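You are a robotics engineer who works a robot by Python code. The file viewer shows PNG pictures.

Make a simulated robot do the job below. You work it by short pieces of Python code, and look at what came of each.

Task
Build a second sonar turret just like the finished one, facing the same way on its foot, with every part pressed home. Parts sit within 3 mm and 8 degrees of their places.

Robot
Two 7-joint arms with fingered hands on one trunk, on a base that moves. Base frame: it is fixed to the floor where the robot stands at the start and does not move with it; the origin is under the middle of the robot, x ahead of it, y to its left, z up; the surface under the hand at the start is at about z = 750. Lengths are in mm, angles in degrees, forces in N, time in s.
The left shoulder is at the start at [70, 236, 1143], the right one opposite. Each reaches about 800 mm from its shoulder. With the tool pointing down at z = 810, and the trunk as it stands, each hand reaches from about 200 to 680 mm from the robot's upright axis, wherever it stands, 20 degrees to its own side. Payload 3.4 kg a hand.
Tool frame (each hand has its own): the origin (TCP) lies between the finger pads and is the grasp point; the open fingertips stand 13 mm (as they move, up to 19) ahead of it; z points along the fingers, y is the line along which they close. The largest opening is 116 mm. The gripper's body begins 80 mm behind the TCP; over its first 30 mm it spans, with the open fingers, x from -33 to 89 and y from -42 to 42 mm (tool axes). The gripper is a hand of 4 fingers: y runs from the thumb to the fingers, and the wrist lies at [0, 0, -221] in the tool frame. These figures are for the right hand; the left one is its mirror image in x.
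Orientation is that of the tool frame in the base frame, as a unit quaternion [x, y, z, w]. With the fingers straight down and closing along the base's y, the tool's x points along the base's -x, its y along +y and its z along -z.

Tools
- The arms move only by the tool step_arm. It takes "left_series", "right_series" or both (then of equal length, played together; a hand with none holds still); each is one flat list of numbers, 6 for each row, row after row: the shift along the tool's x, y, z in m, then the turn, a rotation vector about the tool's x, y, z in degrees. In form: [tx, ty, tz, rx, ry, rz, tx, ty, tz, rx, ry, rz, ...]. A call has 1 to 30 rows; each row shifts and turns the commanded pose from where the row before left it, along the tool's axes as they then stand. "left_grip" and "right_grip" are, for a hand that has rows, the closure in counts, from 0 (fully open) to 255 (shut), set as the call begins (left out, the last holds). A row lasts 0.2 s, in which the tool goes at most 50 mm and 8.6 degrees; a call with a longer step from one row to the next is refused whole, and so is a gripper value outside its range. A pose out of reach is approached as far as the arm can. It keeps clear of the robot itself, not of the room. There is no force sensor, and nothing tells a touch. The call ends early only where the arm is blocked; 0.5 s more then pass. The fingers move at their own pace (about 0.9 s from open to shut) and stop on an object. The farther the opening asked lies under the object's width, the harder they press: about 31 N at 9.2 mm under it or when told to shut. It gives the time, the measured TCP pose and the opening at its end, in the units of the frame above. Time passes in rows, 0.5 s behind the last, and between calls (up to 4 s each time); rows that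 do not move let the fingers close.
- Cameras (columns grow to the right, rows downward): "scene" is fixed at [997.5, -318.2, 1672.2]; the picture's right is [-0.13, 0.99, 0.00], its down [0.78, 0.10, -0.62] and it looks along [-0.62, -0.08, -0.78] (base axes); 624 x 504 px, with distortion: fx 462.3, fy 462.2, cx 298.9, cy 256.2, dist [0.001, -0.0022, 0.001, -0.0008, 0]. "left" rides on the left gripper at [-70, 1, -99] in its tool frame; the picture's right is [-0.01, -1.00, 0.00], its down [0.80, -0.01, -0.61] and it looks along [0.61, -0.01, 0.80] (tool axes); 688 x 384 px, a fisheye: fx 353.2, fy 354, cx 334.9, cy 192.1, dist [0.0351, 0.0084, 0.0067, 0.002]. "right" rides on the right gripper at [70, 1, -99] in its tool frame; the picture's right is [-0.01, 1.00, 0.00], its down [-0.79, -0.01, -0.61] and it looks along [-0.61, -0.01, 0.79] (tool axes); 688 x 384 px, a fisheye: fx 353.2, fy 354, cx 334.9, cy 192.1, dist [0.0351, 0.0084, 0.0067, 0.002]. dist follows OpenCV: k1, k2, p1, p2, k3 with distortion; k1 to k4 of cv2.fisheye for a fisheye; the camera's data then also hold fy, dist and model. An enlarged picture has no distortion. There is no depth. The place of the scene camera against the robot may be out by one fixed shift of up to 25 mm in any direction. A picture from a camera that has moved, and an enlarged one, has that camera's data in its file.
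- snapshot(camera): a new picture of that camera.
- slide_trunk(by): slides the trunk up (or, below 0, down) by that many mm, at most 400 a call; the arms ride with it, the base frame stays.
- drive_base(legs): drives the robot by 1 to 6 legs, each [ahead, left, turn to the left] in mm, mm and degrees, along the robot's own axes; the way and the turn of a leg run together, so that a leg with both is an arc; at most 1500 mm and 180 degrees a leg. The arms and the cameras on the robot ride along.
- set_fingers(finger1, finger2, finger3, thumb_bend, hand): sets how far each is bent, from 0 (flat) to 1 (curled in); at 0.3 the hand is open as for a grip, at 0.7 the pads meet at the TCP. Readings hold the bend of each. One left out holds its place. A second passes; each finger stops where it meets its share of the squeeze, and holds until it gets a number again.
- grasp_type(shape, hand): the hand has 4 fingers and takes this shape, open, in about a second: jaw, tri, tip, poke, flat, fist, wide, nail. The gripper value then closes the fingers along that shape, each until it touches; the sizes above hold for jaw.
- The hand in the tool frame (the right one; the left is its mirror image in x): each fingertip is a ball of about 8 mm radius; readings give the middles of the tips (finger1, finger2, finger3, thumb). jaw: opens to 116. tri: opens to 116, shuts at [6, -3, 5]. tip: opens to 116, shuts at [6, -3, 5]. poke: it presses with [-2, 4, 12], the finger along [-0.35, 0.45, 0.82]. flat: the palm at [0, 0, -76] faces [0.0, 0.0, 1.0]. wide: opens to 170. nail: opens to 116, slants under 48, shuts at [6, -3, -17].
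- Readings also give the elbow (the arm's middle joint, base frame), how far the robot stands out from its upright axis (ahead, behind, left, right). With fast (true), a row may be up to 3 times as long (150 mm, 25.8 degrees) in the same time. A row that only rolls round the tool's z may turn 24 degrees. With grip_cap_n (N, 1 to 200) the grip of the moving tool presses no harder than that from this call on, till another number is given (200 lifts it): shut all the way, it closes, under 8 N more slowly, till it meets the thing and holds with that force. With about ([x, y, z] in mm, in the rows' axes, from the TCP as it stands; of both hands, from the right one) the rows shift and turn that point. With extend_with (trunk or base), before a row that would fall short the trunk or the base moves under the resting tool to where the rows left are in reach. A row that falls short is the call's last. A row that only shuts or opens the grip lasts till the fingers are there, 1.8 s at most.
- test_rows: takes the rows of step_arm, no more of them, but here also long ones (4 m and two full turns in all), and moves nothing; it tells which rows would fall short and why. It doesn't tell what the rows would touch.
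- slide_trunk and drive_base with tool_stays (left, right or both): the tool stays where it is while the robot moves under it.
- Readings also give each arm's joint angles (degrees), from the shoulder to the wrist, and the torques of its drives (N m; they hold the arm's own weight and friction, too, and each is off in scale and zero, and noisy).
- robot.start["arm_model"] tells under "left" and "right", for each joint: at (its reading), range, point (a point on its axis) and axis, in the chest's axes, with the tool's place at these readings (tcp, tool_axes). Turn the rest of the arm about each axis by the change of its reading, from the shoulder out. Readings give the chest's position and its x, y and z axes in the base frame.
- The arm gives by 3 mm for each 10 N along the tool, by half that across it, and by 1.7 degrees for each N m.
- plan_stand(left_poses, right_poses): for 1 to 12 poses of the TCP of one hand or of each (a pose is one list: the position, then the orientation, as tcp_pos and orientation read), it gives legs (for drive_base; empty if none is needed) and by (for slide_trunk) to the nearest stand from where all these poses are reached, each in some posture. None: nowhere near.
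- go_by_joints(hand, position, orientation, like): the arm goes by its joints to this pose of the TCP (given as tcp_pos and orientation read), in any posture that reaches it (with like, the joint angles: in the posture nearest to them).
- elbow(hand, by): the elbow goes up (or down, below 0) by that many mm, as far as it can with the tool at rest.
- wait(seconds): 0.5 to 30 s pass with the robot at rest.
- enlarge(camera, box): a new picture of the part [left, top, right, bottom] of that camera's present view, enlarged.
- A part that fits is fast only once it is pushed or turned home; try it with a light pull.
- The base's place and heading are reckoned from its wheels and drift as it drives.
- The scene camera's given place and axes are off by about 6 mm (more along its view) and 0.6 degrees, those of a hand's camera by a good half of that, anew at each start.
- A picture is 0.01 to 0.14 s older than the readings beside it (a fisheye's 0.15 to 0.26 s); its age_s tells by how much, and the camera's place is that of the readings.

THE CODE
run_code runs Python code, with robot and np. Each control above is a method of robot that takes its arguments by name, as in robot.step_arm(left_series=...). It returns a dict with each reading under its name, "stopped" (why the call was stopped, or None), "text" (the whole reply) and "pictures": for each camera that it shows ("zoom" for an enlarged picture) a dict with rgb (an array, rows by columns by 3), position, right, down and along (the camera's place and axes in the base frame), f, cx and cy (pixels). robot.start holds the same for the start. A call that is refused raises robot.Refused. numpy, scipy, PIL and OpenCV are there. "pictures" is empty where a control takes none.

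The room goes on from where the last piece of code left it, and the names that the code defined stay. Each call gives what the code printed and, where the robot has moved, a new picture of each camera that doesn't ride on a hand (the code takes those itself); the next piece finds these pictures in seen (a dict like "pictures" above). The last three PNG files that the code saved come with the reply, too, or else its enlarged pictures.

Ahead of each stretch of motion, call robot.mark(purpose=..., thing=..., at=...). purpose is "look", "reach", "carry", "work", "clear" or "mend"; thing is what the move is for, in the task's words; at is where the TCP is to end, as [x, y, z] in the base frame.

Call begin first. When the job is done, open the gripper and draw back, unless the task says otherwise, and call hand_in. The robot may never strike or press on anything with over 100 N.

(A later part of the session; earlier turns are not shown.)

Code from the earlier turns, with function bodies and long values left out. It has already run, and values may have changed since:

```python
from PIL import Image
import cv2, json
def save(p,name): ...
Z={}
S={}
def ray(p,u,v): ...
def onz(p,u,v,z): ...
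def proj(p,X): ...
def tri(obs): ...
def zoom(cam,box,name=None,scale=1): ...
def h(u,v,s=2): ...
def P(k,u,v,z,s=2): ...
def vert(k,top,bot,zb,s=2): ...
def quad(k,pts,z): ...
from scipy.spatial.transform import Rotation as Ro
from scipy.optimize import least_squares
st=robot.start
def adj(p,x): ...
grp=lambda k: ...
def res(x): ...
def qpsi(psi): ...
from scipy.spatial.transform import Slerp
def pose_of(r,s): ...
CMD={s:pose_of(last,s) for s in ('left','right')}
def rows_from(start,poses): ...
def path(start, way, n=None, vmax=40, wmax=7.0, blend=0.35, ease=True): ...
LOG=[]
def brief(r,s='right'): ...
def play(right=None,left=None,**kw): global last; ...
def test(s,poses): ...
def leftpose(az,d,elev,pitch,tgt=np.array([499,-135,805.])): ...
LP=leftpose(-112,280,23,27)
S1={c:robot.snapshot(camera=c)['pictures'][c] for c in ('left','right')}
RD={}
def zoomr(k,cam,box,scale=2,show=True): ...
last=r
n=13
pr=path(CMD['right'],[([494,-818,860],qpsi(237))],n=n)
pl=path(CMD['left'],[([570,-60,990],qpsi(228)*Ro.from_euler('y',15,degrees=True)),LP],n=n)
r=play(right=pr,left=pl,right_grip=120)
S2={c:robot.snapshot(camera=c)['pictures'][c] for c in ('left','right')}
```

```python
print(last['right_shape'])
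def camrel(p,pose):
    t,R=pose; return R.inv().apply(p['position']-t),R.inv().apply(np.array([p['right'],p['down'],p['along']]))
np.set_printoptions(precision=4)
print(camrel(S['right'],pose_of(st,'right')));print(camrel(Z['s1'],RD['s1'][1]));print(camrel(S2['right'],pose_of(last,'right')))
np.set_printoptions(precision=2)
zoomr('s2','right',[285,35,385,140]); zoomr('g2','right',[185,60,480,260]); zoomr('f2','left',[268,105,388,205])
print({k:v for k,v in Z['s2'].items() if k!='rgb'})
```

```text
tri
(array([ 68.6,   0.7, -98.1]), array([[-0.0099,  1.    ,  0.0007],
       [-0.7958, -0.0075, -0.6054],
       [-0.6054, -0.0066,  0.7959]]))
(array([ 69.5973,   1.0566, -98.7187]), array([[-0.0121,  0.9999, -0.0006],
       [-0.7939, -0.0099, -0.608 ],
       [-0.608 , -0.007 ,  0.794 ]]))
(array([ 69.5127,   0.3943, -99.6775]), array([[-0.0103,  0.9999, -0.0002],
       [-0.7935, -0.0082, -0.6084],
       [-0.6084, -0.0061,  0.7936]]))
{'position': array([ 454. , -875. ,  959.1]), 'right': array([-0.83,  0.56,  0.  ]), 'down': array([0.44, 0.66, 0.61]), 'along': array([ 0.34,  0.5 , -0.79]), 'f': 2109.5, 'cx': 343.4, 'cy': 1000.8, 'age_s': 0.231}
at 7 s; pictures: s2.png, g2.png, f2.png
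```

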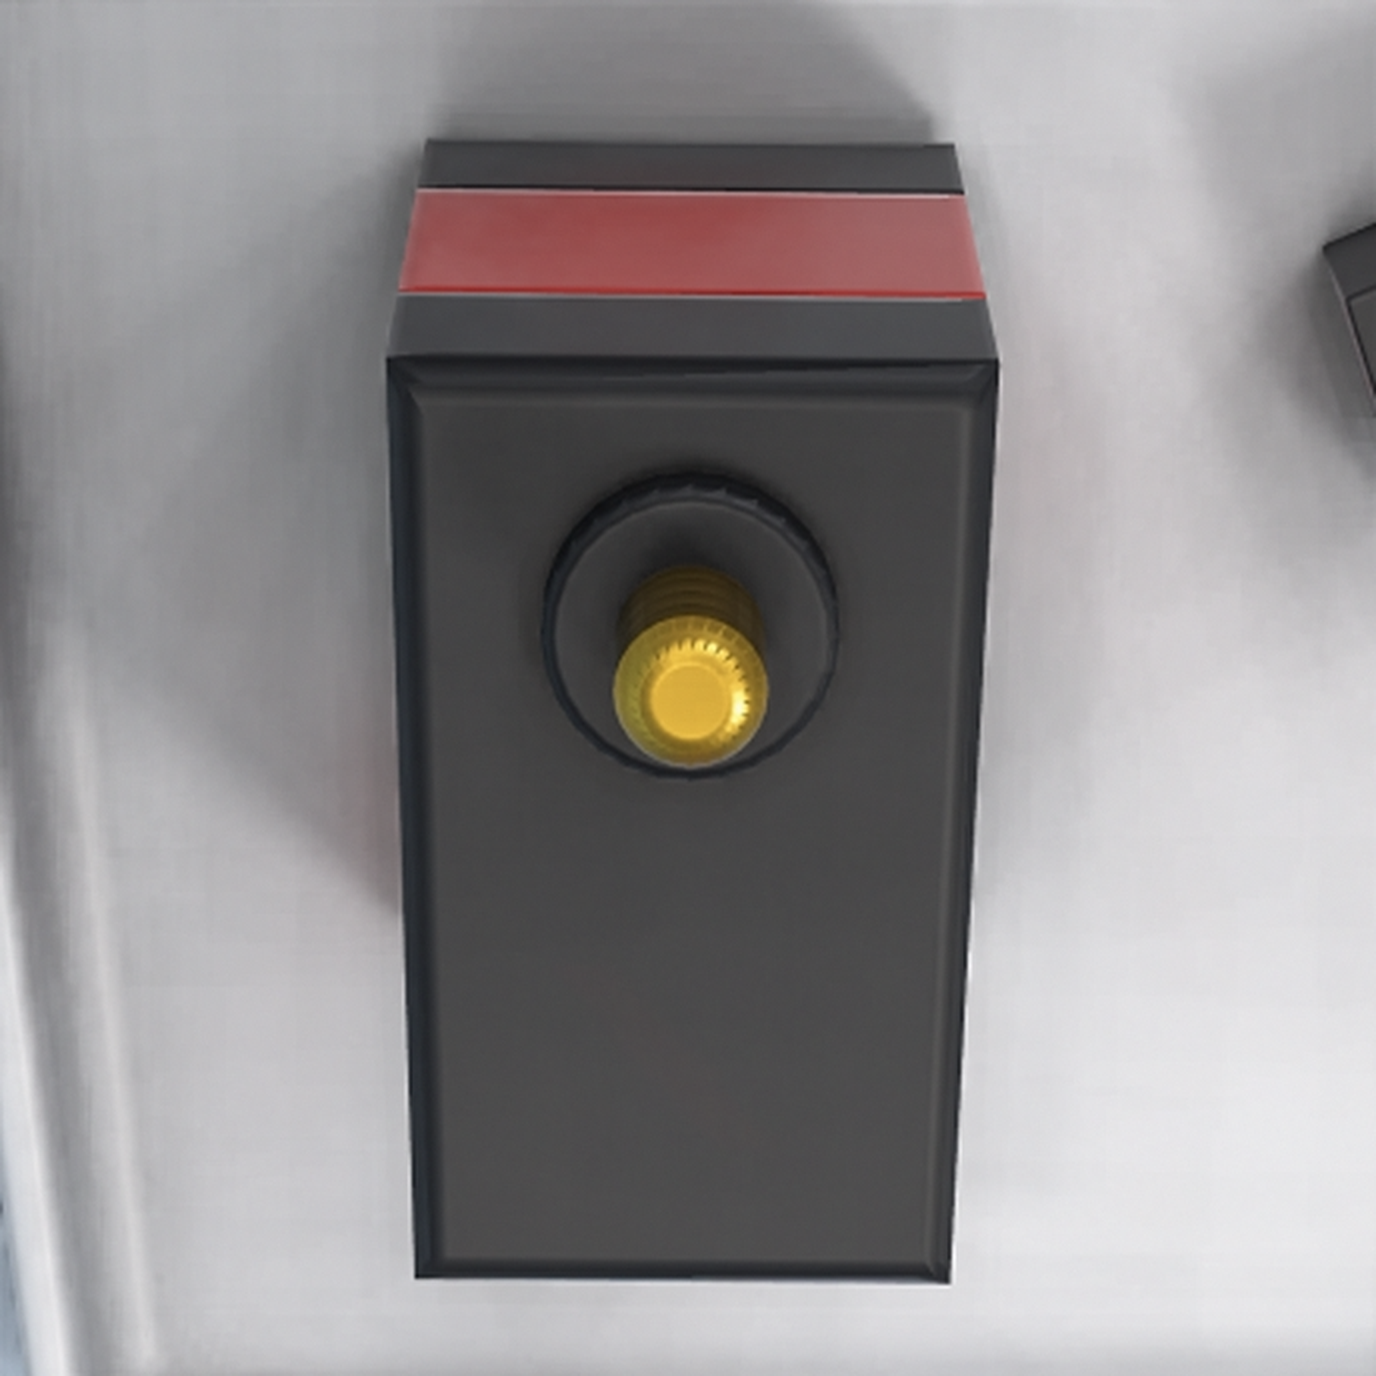

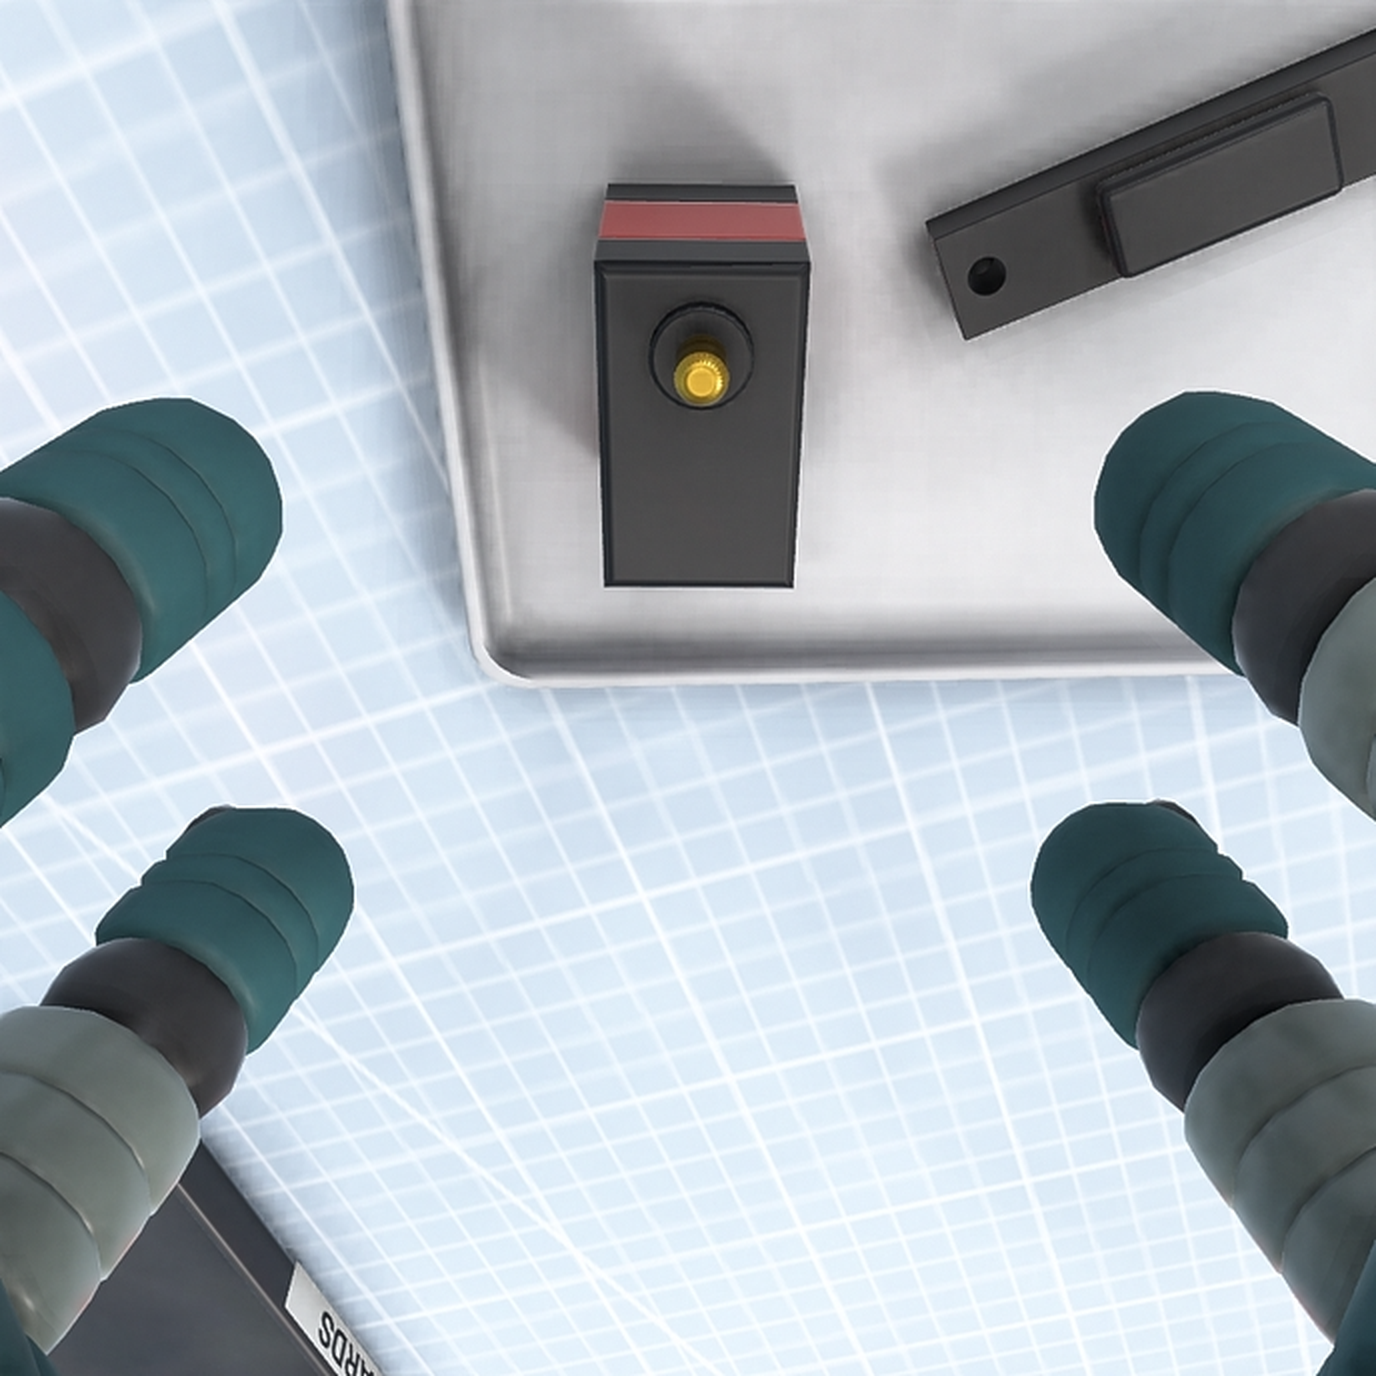

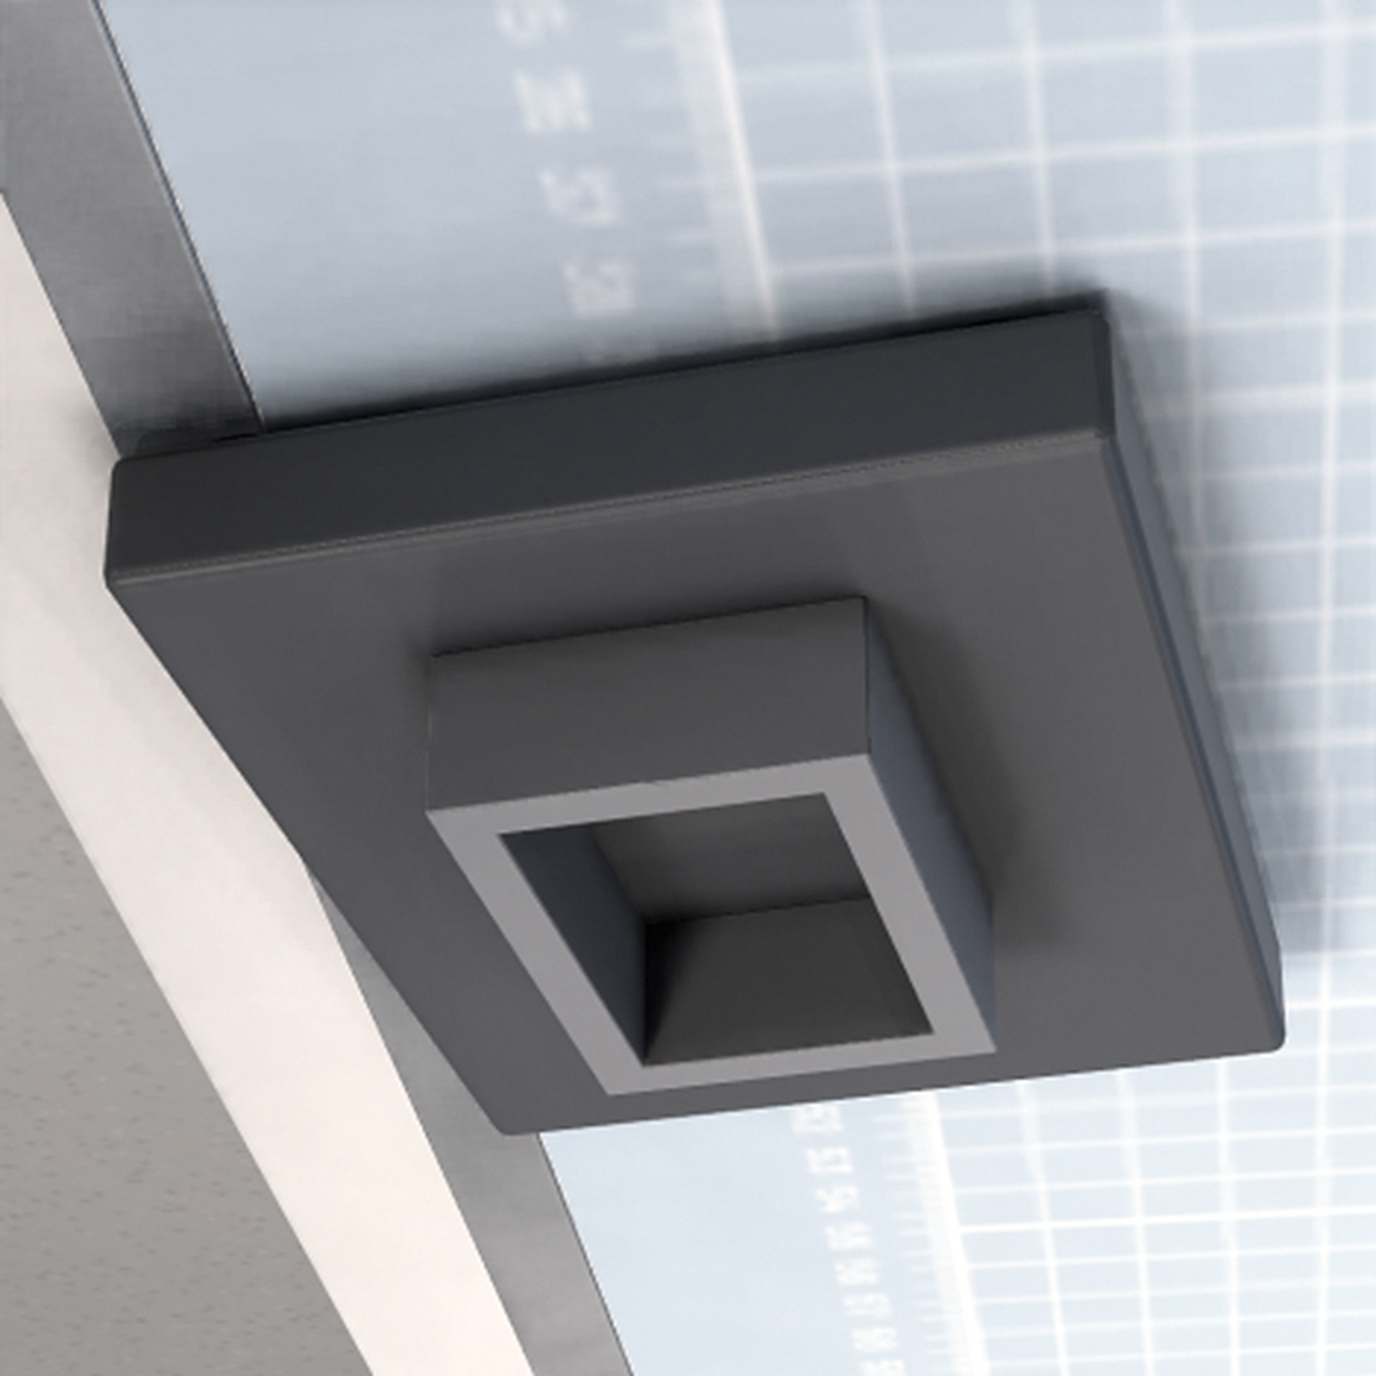

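```python
# nominal camera in tool frame (mean of readings)
C0=np.array([69.3,0.8,-98.8]); A0=np.array([[-0.0108,0.9999,0.0],[-0.7944,-0.0085,-0.6073],[-0.6073,-0.0066,0.7945]])
u_,_,v_=np.linalg.svd(A0); A0=u_@v_
def toolcam(p,he):
    q=dict(p); A=Ro.from_rotvec(np.radians(he[3:6])).apply(A0)
    q['position']=C0+he[:3]; q['right'],q['down'],q['along']=A; return q
def tip_edges(p,tips,he=np.zeros(6)):
    rgb=p['rgb'].astype(float); g=cv2.GaussianBlur(rgb[...,0],(0,0),0.6)
    q=toolcam(p,he); out=[]
    from scipy.ndimage import map_coordinates
    for T in tips:
        c=proj(q,T)[0]; rad=8*p['f']/((T-q['position'])@q['along'])
        sg=-np.sign(T[1]); pts=[]
        for a in np.radians(np.arange(-10,86,6)):
            d=np.array([sg*np.cos(a),-np.sin(a)]); s=np.arange(0.3*rad,1.8*rad,0.1)
            v=map_coordinates(g,[c[1]+s*d[1],c[0]+s*d[0]],order=1,mode='nearest')
            i=np.argmax(np.gradient(v)); pts.append(c+s[i]*d)
        out.append(np.array(pts))
    return out
tips=np.array([[19,38,5],[-19,38,5],[-19,-38,5],[19,-38,5]],float); tips[:,1]*=(61.1/2+8)/38*0.5+0.5
E=tip_edges(Z['g2'],tips)
tips0=np.array([[19,66,5],[-19,66,5],[-19,-66,5],[19,-66,5]],float)
def rs(x):
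    he=np.r_[x[:3],x[4:7]]; q=toolcam(Z['g2'],he); r=[]
    for T,e in zip(tips,E):
        for u,v in e:
            o,d=ray(q,u,v); r.append((np.linalg.norm(np.cross(d,T-o))-x[3])/0.2)
    return np.r_[r,x[:3]/3,(x[3]-8)/0.2,x[4:7]/0.3]
f=least_squares(rs,np.r_[0,0,0,8,0,0,0.]); print('tips fit',f.x,np.std(f.fun[:-7])*0.2)
SV={'s1':[((1,-1,1),412,358),((-1,-1,1),1002,734),((-1,1,1),897,1039),((1,1,1),324,693),((1,-1,0),634,307),((-1,-1,0),1170,652),((-1,1,0),1069,937),('sh',447,643)],
    's2':[((1,1,1),387,357),((1,-1,1),999,361),((-1,-1,1),951,1284),((-1,1,1),415,1277),((1,1,0),427,140),((1,-1,0),954,144),('sh',691,698)]}
def svpt(c,d): return np.array([d[3],0,d[4]]) if c=='sh' else np.array([c[0]*d[0]/2,c[1]*d[1]/2,c[2]*d[2]])
def rs2(x):
    r=[];d=x[4:9]
    for i,k in enumerate(SV):
        q=adj(Z[k],x[9+6*i:15+6*i])
        for c,u,v in SV[k]:
            X=x[:3]+Ro.from_euler('z',x[3],degrees=True).apply(svpt(c,d)); r+=list((proj(q,X)[0]-h(u,v))/0.7)
        r+=list(x[9+6*i:12+6*i]/2)+list(x[12+6*i:15+6*i]/0.3)
    return np.array(r)
f2=least_squares(rs2,np.r_[494,-818,752,237,40,24,34,10,43,np.zeros(12)]); print(f2.x[:9],f2.x[9:].reshape(2,6),np.abs(f2.fun).max())
for k in range(3): pass
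print([tri([(Z['s1'],*h(*a)),(Z['s2'],*h(*b))]) for a,b in [((447,643),(691,698)),((412,358),(999,361)),((897,1039),(415,1277)),((634,307),(954,144))]])
```

```text
tips fit [-1.86  0.06 -0.52  7.51 -0.2  -0.48 -0.33] 0.11203150968942484
[ 491.56 -818.72  757.13  235.45   39.63   23.7    33.43   10.05   43.22] [[-0.04  0.05 -0.07 -0.41  0.02  0.1 ]
 [ 0.04 -0.05  0.07 -0.18  0.18 -0.1 ]] 1.516101759171826
[(array([ 486.33, -825.51,  797.73]), [0.49, 0.49]), (array([ 470.91, -826.86,  787.51]), [0.37, 0.37]), (array([ 513.25, -807.51,  788.34]), [0.55, 0.55]), (array([ 471.01, -826.8 ,  753.75]), [0.36, 0.36])]
at 7 s; pictures: none, as the robot has not moved
```

```python
def toolpose(p):
    A=np.array([p['right'],p['down'],p['along']]); R=Ro.from_matrix(A.T@A0)
    return np.array(p['position'])-R.apply(C0),R
def worldcam(p,he,pose=None):
    t,R=pose or toolpose(p); q=toolcam(p,he)
    q['position']=t+R.apply(q['position'])
    for k in ('right','down','along'): q[k]=R.apply(q[k])
    return q
def rs3(x):
    he=x[:6]; d=x[10:15]; r=[]
    for i,k in enumerate(SV):
        q=adj(worldcam(Z[k],he),x[16+6*i:22+6*i])
        for c,u,v in SV[k]:
            X=x[6:9]+Ro.from_euler('z',x[9],degrees=True).apply(svpt(c,d)); r+=list((proj(q,X)[0]-h(u,v))/0.7)
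        r+=list(x[16+6*i:19+6*i]/0.5)+list(x[19+6*i:22+6*i]/0.12)
    q=toolcam(Z['g2'],he)
    for T,e in zip(tips,E):
        for u,v in e:
            o,dd=ray(q,u,v); r.append((np.linalg.norm(np.cross(dd,T-o))-x[15])/0.6)
    return np.r_[r,he[:3]/2.5,he[3:]/0.35,(x[15]-7.8)/0.3,(x[8]-752.5)/1.5]
f3=least_squares(rs3,np.r_[np.zeros(6),494,-818,752,237,40,24,34,10,43,8,np.zeros(12)])
HE=f3.x[:6]; print('HE',HE,'servo',f3.x[6:10],'dims',f3.x[10:15],'rad',f3.x[15],f3.x[16:].reshape(2,6),np.abs(f3.fun).max())
print('sd',np.sqrt(np.diag(np.linalg.inv(f3.jac.T@f3.jac)))[:16])
print(toolpose(Z['s2'])[0],last['right_tcp_pos'],CMD['right'][0])
```

```text
HE [-3.21  0.76 -1.07  0.01  0.23 -0.08] servo [ 493.06 -815.89  756.35  235.52] dims [39.69 23.77 33.91 10.06 43.77] rad 7.577032449087977 [[-0.44  0.21  0.19 -0.05  0.02  0.02]
 [ 0.44 -0.21 -0.62 -0.1   0.09 -0.11]] 2.56515757331537
sd [0.41 0.32 0.68 0.11 0.11 0.15 0.54 0.52 0.96 0.17 0.12 0.08 0.23 0.06 0.28 0.16]
[ 492.56 -817.45  860.28] [492.3, -817.2, 859.3] [ 494. -818.  860.]
at 7 s; pictures: none, as the robot has not moved
```

```python
def meas(s='right'):
    return pose_of(last,s)
OFF=np.array([492.43,-817.3,859.8])-CMD['right'][0]   # measured minus commanded
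ROFF=toolpose(Z['s2'])[1]*CMD['right'][1].inv(); print(OFF,np.degrees(ROFF.as_rotvec()))
CMD['right']=(CMD['right'][0]+OFF,ROFF*CMD['right'][1])
r=play(right=path(CMD['right'],[([493.3,-815.8,787],qpsi(235.5))],n=5),right_grip=165)
zoomr('s3','right',[225,85,445,300])
```

```text
[-1.57  0.7  -0.2 ] [ 0.02  0.07 -0.25]
right t 8.7 tcp [ 494.1 -815.6  788.6] cmd [ 493.3 -815.8  787. ] psi 235.80 z [0.008, 0.002, -1.0] open 41.2 stopped None
  j [20.5, 96.6, -50.8, 88.9, -82.1, 59.9, 26.8] tq [4.09, 11.24, 5.26, -0.59, 0.0, -0.01, -0.05] tips [[18.5, 28.2, 4.3], [-18.7, 27.9, 3.0], [-18.1, -28.0, 4.4], [19.3, -28.5, 4.5]]
at 9 s; pictures: scene, s3.png
```

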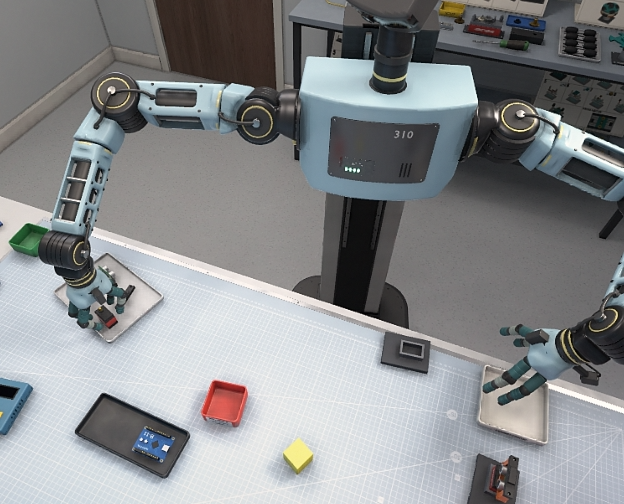

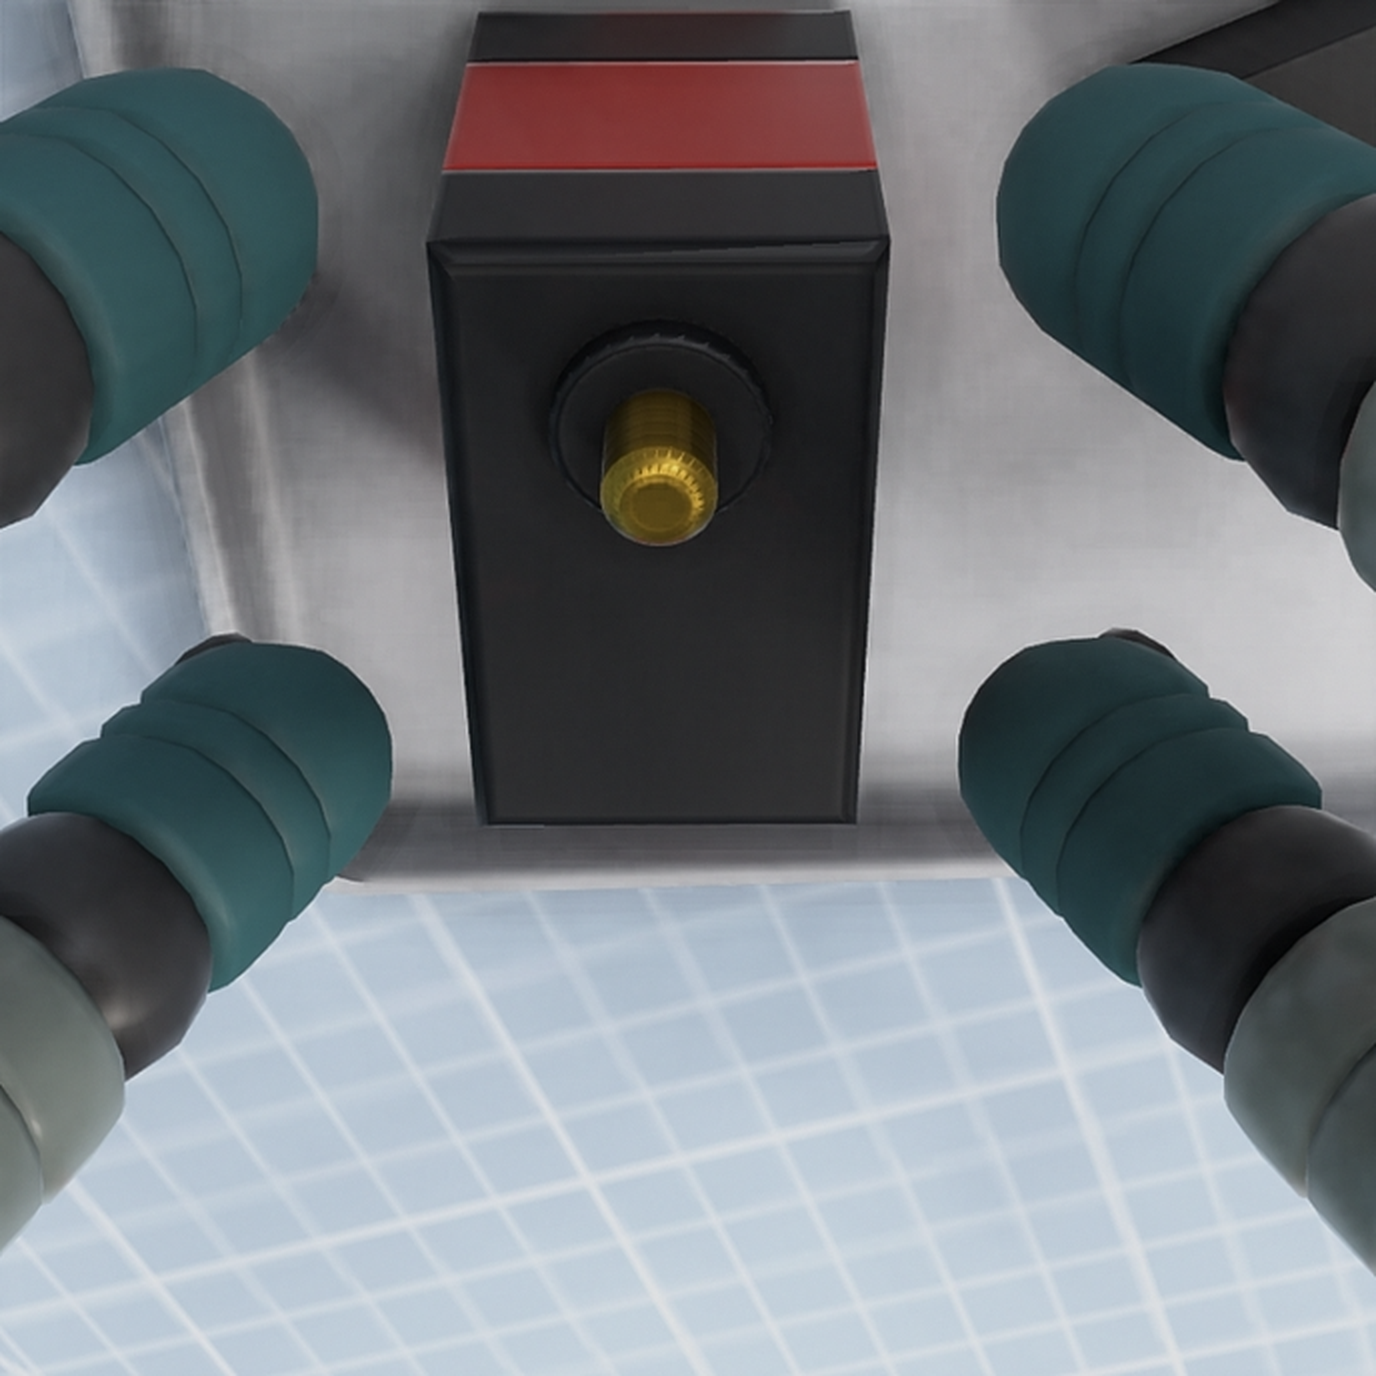

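```python
SV['s3']=[((1,1,1),426,241),((1,-1,1),890,236),((-1,-1,1),857,824),((-1,1,1),478,825),((1,1,0),478,12),((1,-1,0),850,10),('sh',659,505)]
tips3=np.array([[19,28.4,4.3],[-19,28.4,4.3],[-19,-28.4,4.3],[19,-28.4,4.3]],float)
E3=tip_edges(Z['s3'],tips3,HE)
TIPS=[('g2',tips,E),('s3',tips3,E3)]
def rs3(x):
    he=x[:6]; d=x[10:15]; r=[]
    for i,k in enumerate(SV):
        q=adj(worldcam(Z[k],he),x[16+6*i:22+6*i])
        for c,u,v in SV[k]:
            X=x[6:9]+Ro.from_euler('z',x[9],degrees=True).apply(svpt(c,d)); r+=list((proj(q,X)[0]-h(u,v))/1.0)
        r+=list(x[16+6*i:19+6*i]/0.5)+list(x[19+6*i:22+6*i]/0.12)
    for k,tp,EE in TIPS:
      q=toolcam(Z[k],he)
      for T,e in zip(tp,EE):
        for u,v in e:
            o,dd=ray(q,u,v); r.append((np.linalg.norm(np.cross(dd,T-o))-x[15])/0.8)
    return np.r_[r,he[:3]/2.5,he[3:]/0.35,(x[15]-7.8)/0.3]
f3=least_squares(rs3,np.r_[HE,494,-818,752,237,40,24,34,10,43,8,np.zeros(18)],loss='soft_l1')
HE=f3.x[:6]; print('HE',HE,'servo',f3.x[6:10],'dims',f3.x[10:15],'rad',f3.x[15],f3.x[16:].reshape(-1,6),np.abs(f3.fun).max())
print(f3.fun[:62])
DS=f3.x[10:15]
def pnp(q,obj,uv,x0):
    obj=np.array(obj,float); uv=np.array([h(*a) for a in uv]); R0=x0[1]
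    f=least_squares(lambda x:(proj(q,x[:3]+(Ro.from_rotvec(x[3:])*R0).apply(obj))-uv).ravel(),np.r_[x0[0],0,0,0])
    return f.x[:3],Ro.from_rotvec(f.x[3:])*R0,np.abs(f.fun).max()
FL=Ro.from_euler('x',180,degrees=True)
t_,R_,e_=pnp(toolcam(Z['s3'],HE),[svpt(c,DS) for c,u,v in SV['s3']],[(u,v) for c,u,v in SV['s3']],([0,0,30],FL))
print('in tool',t_,(R_*FL.inv()).as_rotvec(degrees=True),e_,'top',t_+R_.apply([0,0,DS[2]]))
print(toolpose(Z['s3'])[0])
```

```text
HE [-4.2   0.64  0.01 -0.11  0.33  0.  ] servo [ 492.91 -815.    755.06  235.55] dims [39.63 23.77 33.82 10.04 43.73] rad 8.401095972636925 [[-0.37  0.14 -0.   -0.02  0.05  0.02]
 [-0.06 -0.07 -1.02 -0.06  0.01 -0.  ]
 [ 0.52 -0.06  1.04  0.04  0.04 -0.1 ]] 3.145050065882149
[-0.25 -0.25  1.25 -2.49  0.47 -0.46 -0.45  0.6   0.    0.53  0.21 -0.19 -1.23  1.13  0.04 -0.02 -0.74  0.27 -0.   -0.17  0.45  0.13 -0.11 -0.33
  0.    0.63 -0.28 -0.98  0.5   0.4   0.26 -0.32 -0.47  0.34  0.1  -0.05 -0.13 -0.15 -2.04 -0.53  0.11 -0.   -0.16 -0.37  0.05  1.04 -0.1   0.12
 -0.21  0.2   0.87 -0.36  0.25 -0.34 -0.55  0.06  1.04 -0.12  2.08  0.34  0.3  -0.87]
in tool [-0.7  -0.41 33.99] [-0.1   0.06  0.23] 0.6562354418279028 top [-0.74 -0.47  0.18]
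[ 491.54 -815.27  787.95]
at 9 s; pictures: none, as the robot has not moved
```

```python
def rel(d,rot=(0,0,0),s='right',base=None):
    p,R=base or CMD[s]; return (p+R.apply(d),R*Ro.from_rotvec(rot,degrees=True))
play(right=[rel([-0.7,-0.4,3.5])])
r=play(right=[CMD['right']],right_grip=255)
print(r['right_bend'])
zoomr('s4','right',[225,85,445,300])
```

```text
right t 9.4 tcp [ 494.3 -814.1  784. ] cmd [ 494.03 -815.45  783.5 ] psi 235.80 z [0.007, -0.001, -1.0] open 41.2 stopped None
  j [20.4, 96.0, -50.8, 88.5, -82.6, 59.6, 26.9] tq [4.07, 12.04, 5.22, -0.66, 0.13, 0.01, -0.03] tips [[19.4, 29.3, 4.7], [-19.2, 29.1, 5.1], [-19.0, -29.6, 4.4], [19.3, -28.5, 4.5]]
right t 11.1 tcp [ 493.9 -813.8  784.1] cmd [ 494.03 -815.45  783.5 ] psi 235.80 z [0.007, -0.001, -1.0] open 22.0 stopped None
  j [20.3, 96.1, -50.8, 88.6, -82.6, 59.6, 26.9] tq [4.6, 12.1, 5.52, -0.95, 0.06, 0.08, -0.07] tips [[18.9, 15.7, 4.5], [-18.6, 17.7, 4.1], [-19.5, -16.7, 4.2], [19.0, -17.4, 2.8]]
[0.65, 0.64, 0.64, 0.62]
at 11 s; pictures: scene, s4.png
```

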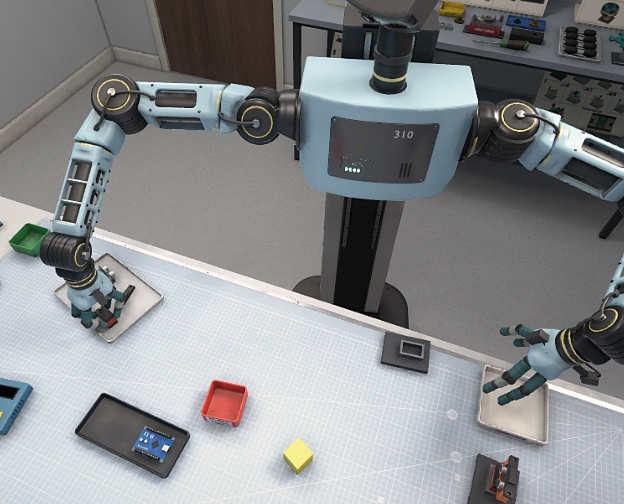

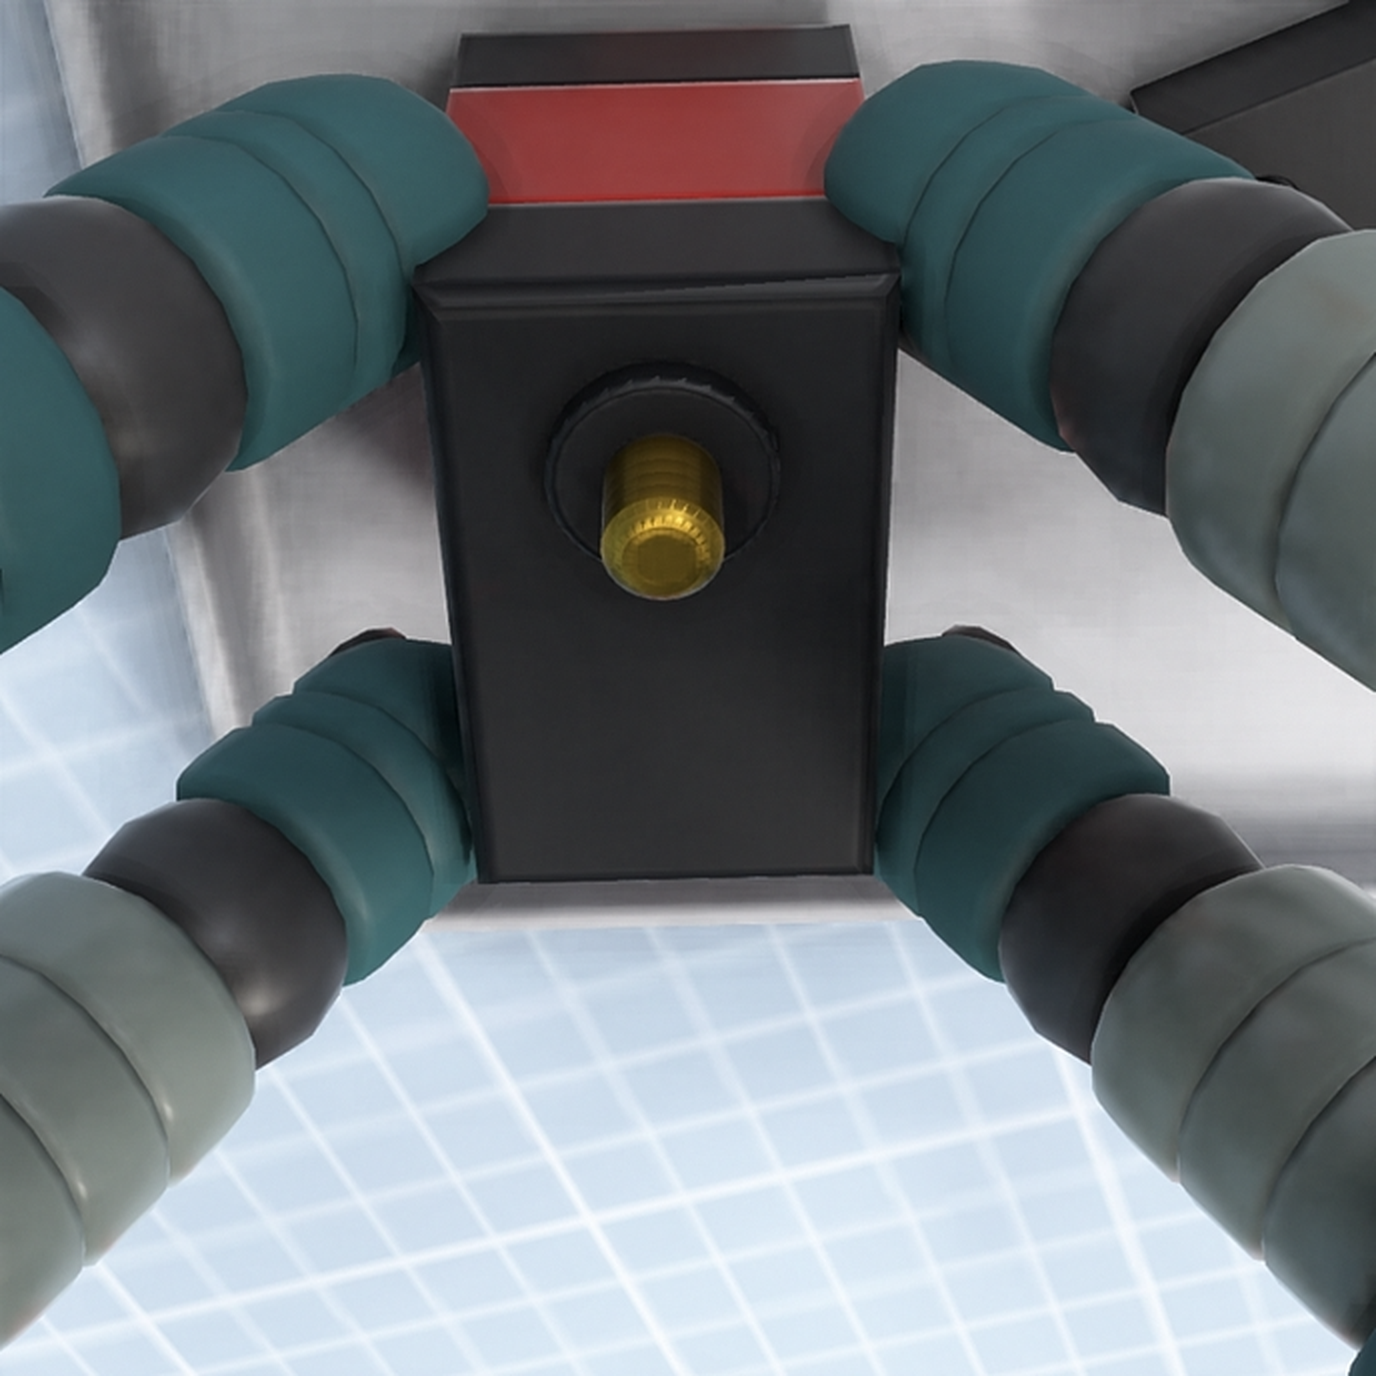

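```python
# foot frame: origin = socket centre at rim height, x toward the shaft end (-y), y = z cross x (+x base)
def ftpt(c,d):
    k,sx,sy=c
    if k=='i': return np.array([sx*d[0]/2,sy*d[1]/2,0])
    if k=='ib': return np.array([sx*d[0]/2,sy*d[1]/2,-d[4]])
    if k=='o': return np.array([sx*d[2]/2,sy*d[3]/2,0])
    if k=='ob': return np.array([sx*d[2]/2,sy*d[3]/2,-d[4]])
FT={'f1':[(('o',-1,1),251,623),(('o',1,1),837,696),(('o',1,-1),861,1037),(('o',-1,-1),308,969),(('i',-1,1),308,673),(('i',1,1),790,736),(('i',1,-1),809,991),(('i',-1,-1),349,934),(('ob',-1,1),311,561),(('ob',1,1),881,636),(('ib',-1,-1),404,866)],
    'f2':[(('o',-1,-1),427,812),(('o',-1,1),869,753),(('o',1,1),996,1050),(('o',1,-1),609,1095),(('i',-1,-1),497,834),(('i',-1,1),824,792),(('i',1,1),933,1034),(('i',1,-1),644,1066),(('ob',-1,-1),431,657),(('ob',-1,1),865,596),(('ib',1,-1),646,922)]}
def rs4(x):
    r=[];d=x[4:9]
    for i,k in enumerate(FT):
        q=adj(Z[k],x[9+6*i:15+6*i])
        for c,u,v in FT[k]:
            X=x[:3]+Ro.from_euler('z',x[3],degrees=True).apply(ftpt(c,d)); r+=list((proj(q,X)[0]-h(u,v))/0.7)
        r+=list(x[9+6*i:12+6*i]/2)+list(x[12+6*i:15+6*i]/0.3)
    return np.array(r)
f4=least_squares(rs4,np.r_[499,-128,774,262,41,25,50,34,13,np.zeros(12)]); print(f4.x[:9],f4.x[9:].reshape(2,6),np.abs(f4.fun).max())
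DF=f4.x[4:9]
robot.mark(purpose='carry',thing='servo',at=[float(f4.x[0]),float(f4.x[1]),793])
p0=CMD['right'][0]
pp=path(CMD['right'],[(p0+[0,0,75],CMD['right'][1]),([f4.x[0],f4.x[1]-60,862],qpsi(f4.x[3])),([f4.x[0],f4.x[1],842],qpsi(f4.x[3]))],vmax=45,blend=0.45)
print(len(pp)); r=play(right=pp)
zoomr('s5','right',[215,10,455,290]); zoomr('l5','left',[260,110,400,270])
```

```text
[ 501.38 -130.8   778.25  262.32   41.07   25.07   49.72   33.62   13.67] [[-1.05  0.14  0.63 -0.16 -0.15 -0.01]
 [ 1.05 -0.14 -0.63 -0.02 -0.18  0.17]] 1.651642875883681
19
right t 16.2 tcp [ 499.3 -130.3  837.5] cmd [ 501.38 -130.8   842.  ] psi 262.46 z [0.003, -0.003, -1.0] open 22.0 stopped None
  j [66.9, -3.2, -84.4, 89.2, -113.6, 96.1, 97.4] tq [9.3, -2.21, 5.6, 2.75, 0.04, 0.05, -0.1] tips [[18.9, 17.0, 3.6], [-18.7, 16.5, 4.2], [-19.5, -16.7, 4.2], [19.0, -17.4, 2.8]]
at 16 s; pictures: scene, s5.png, l5.png
```

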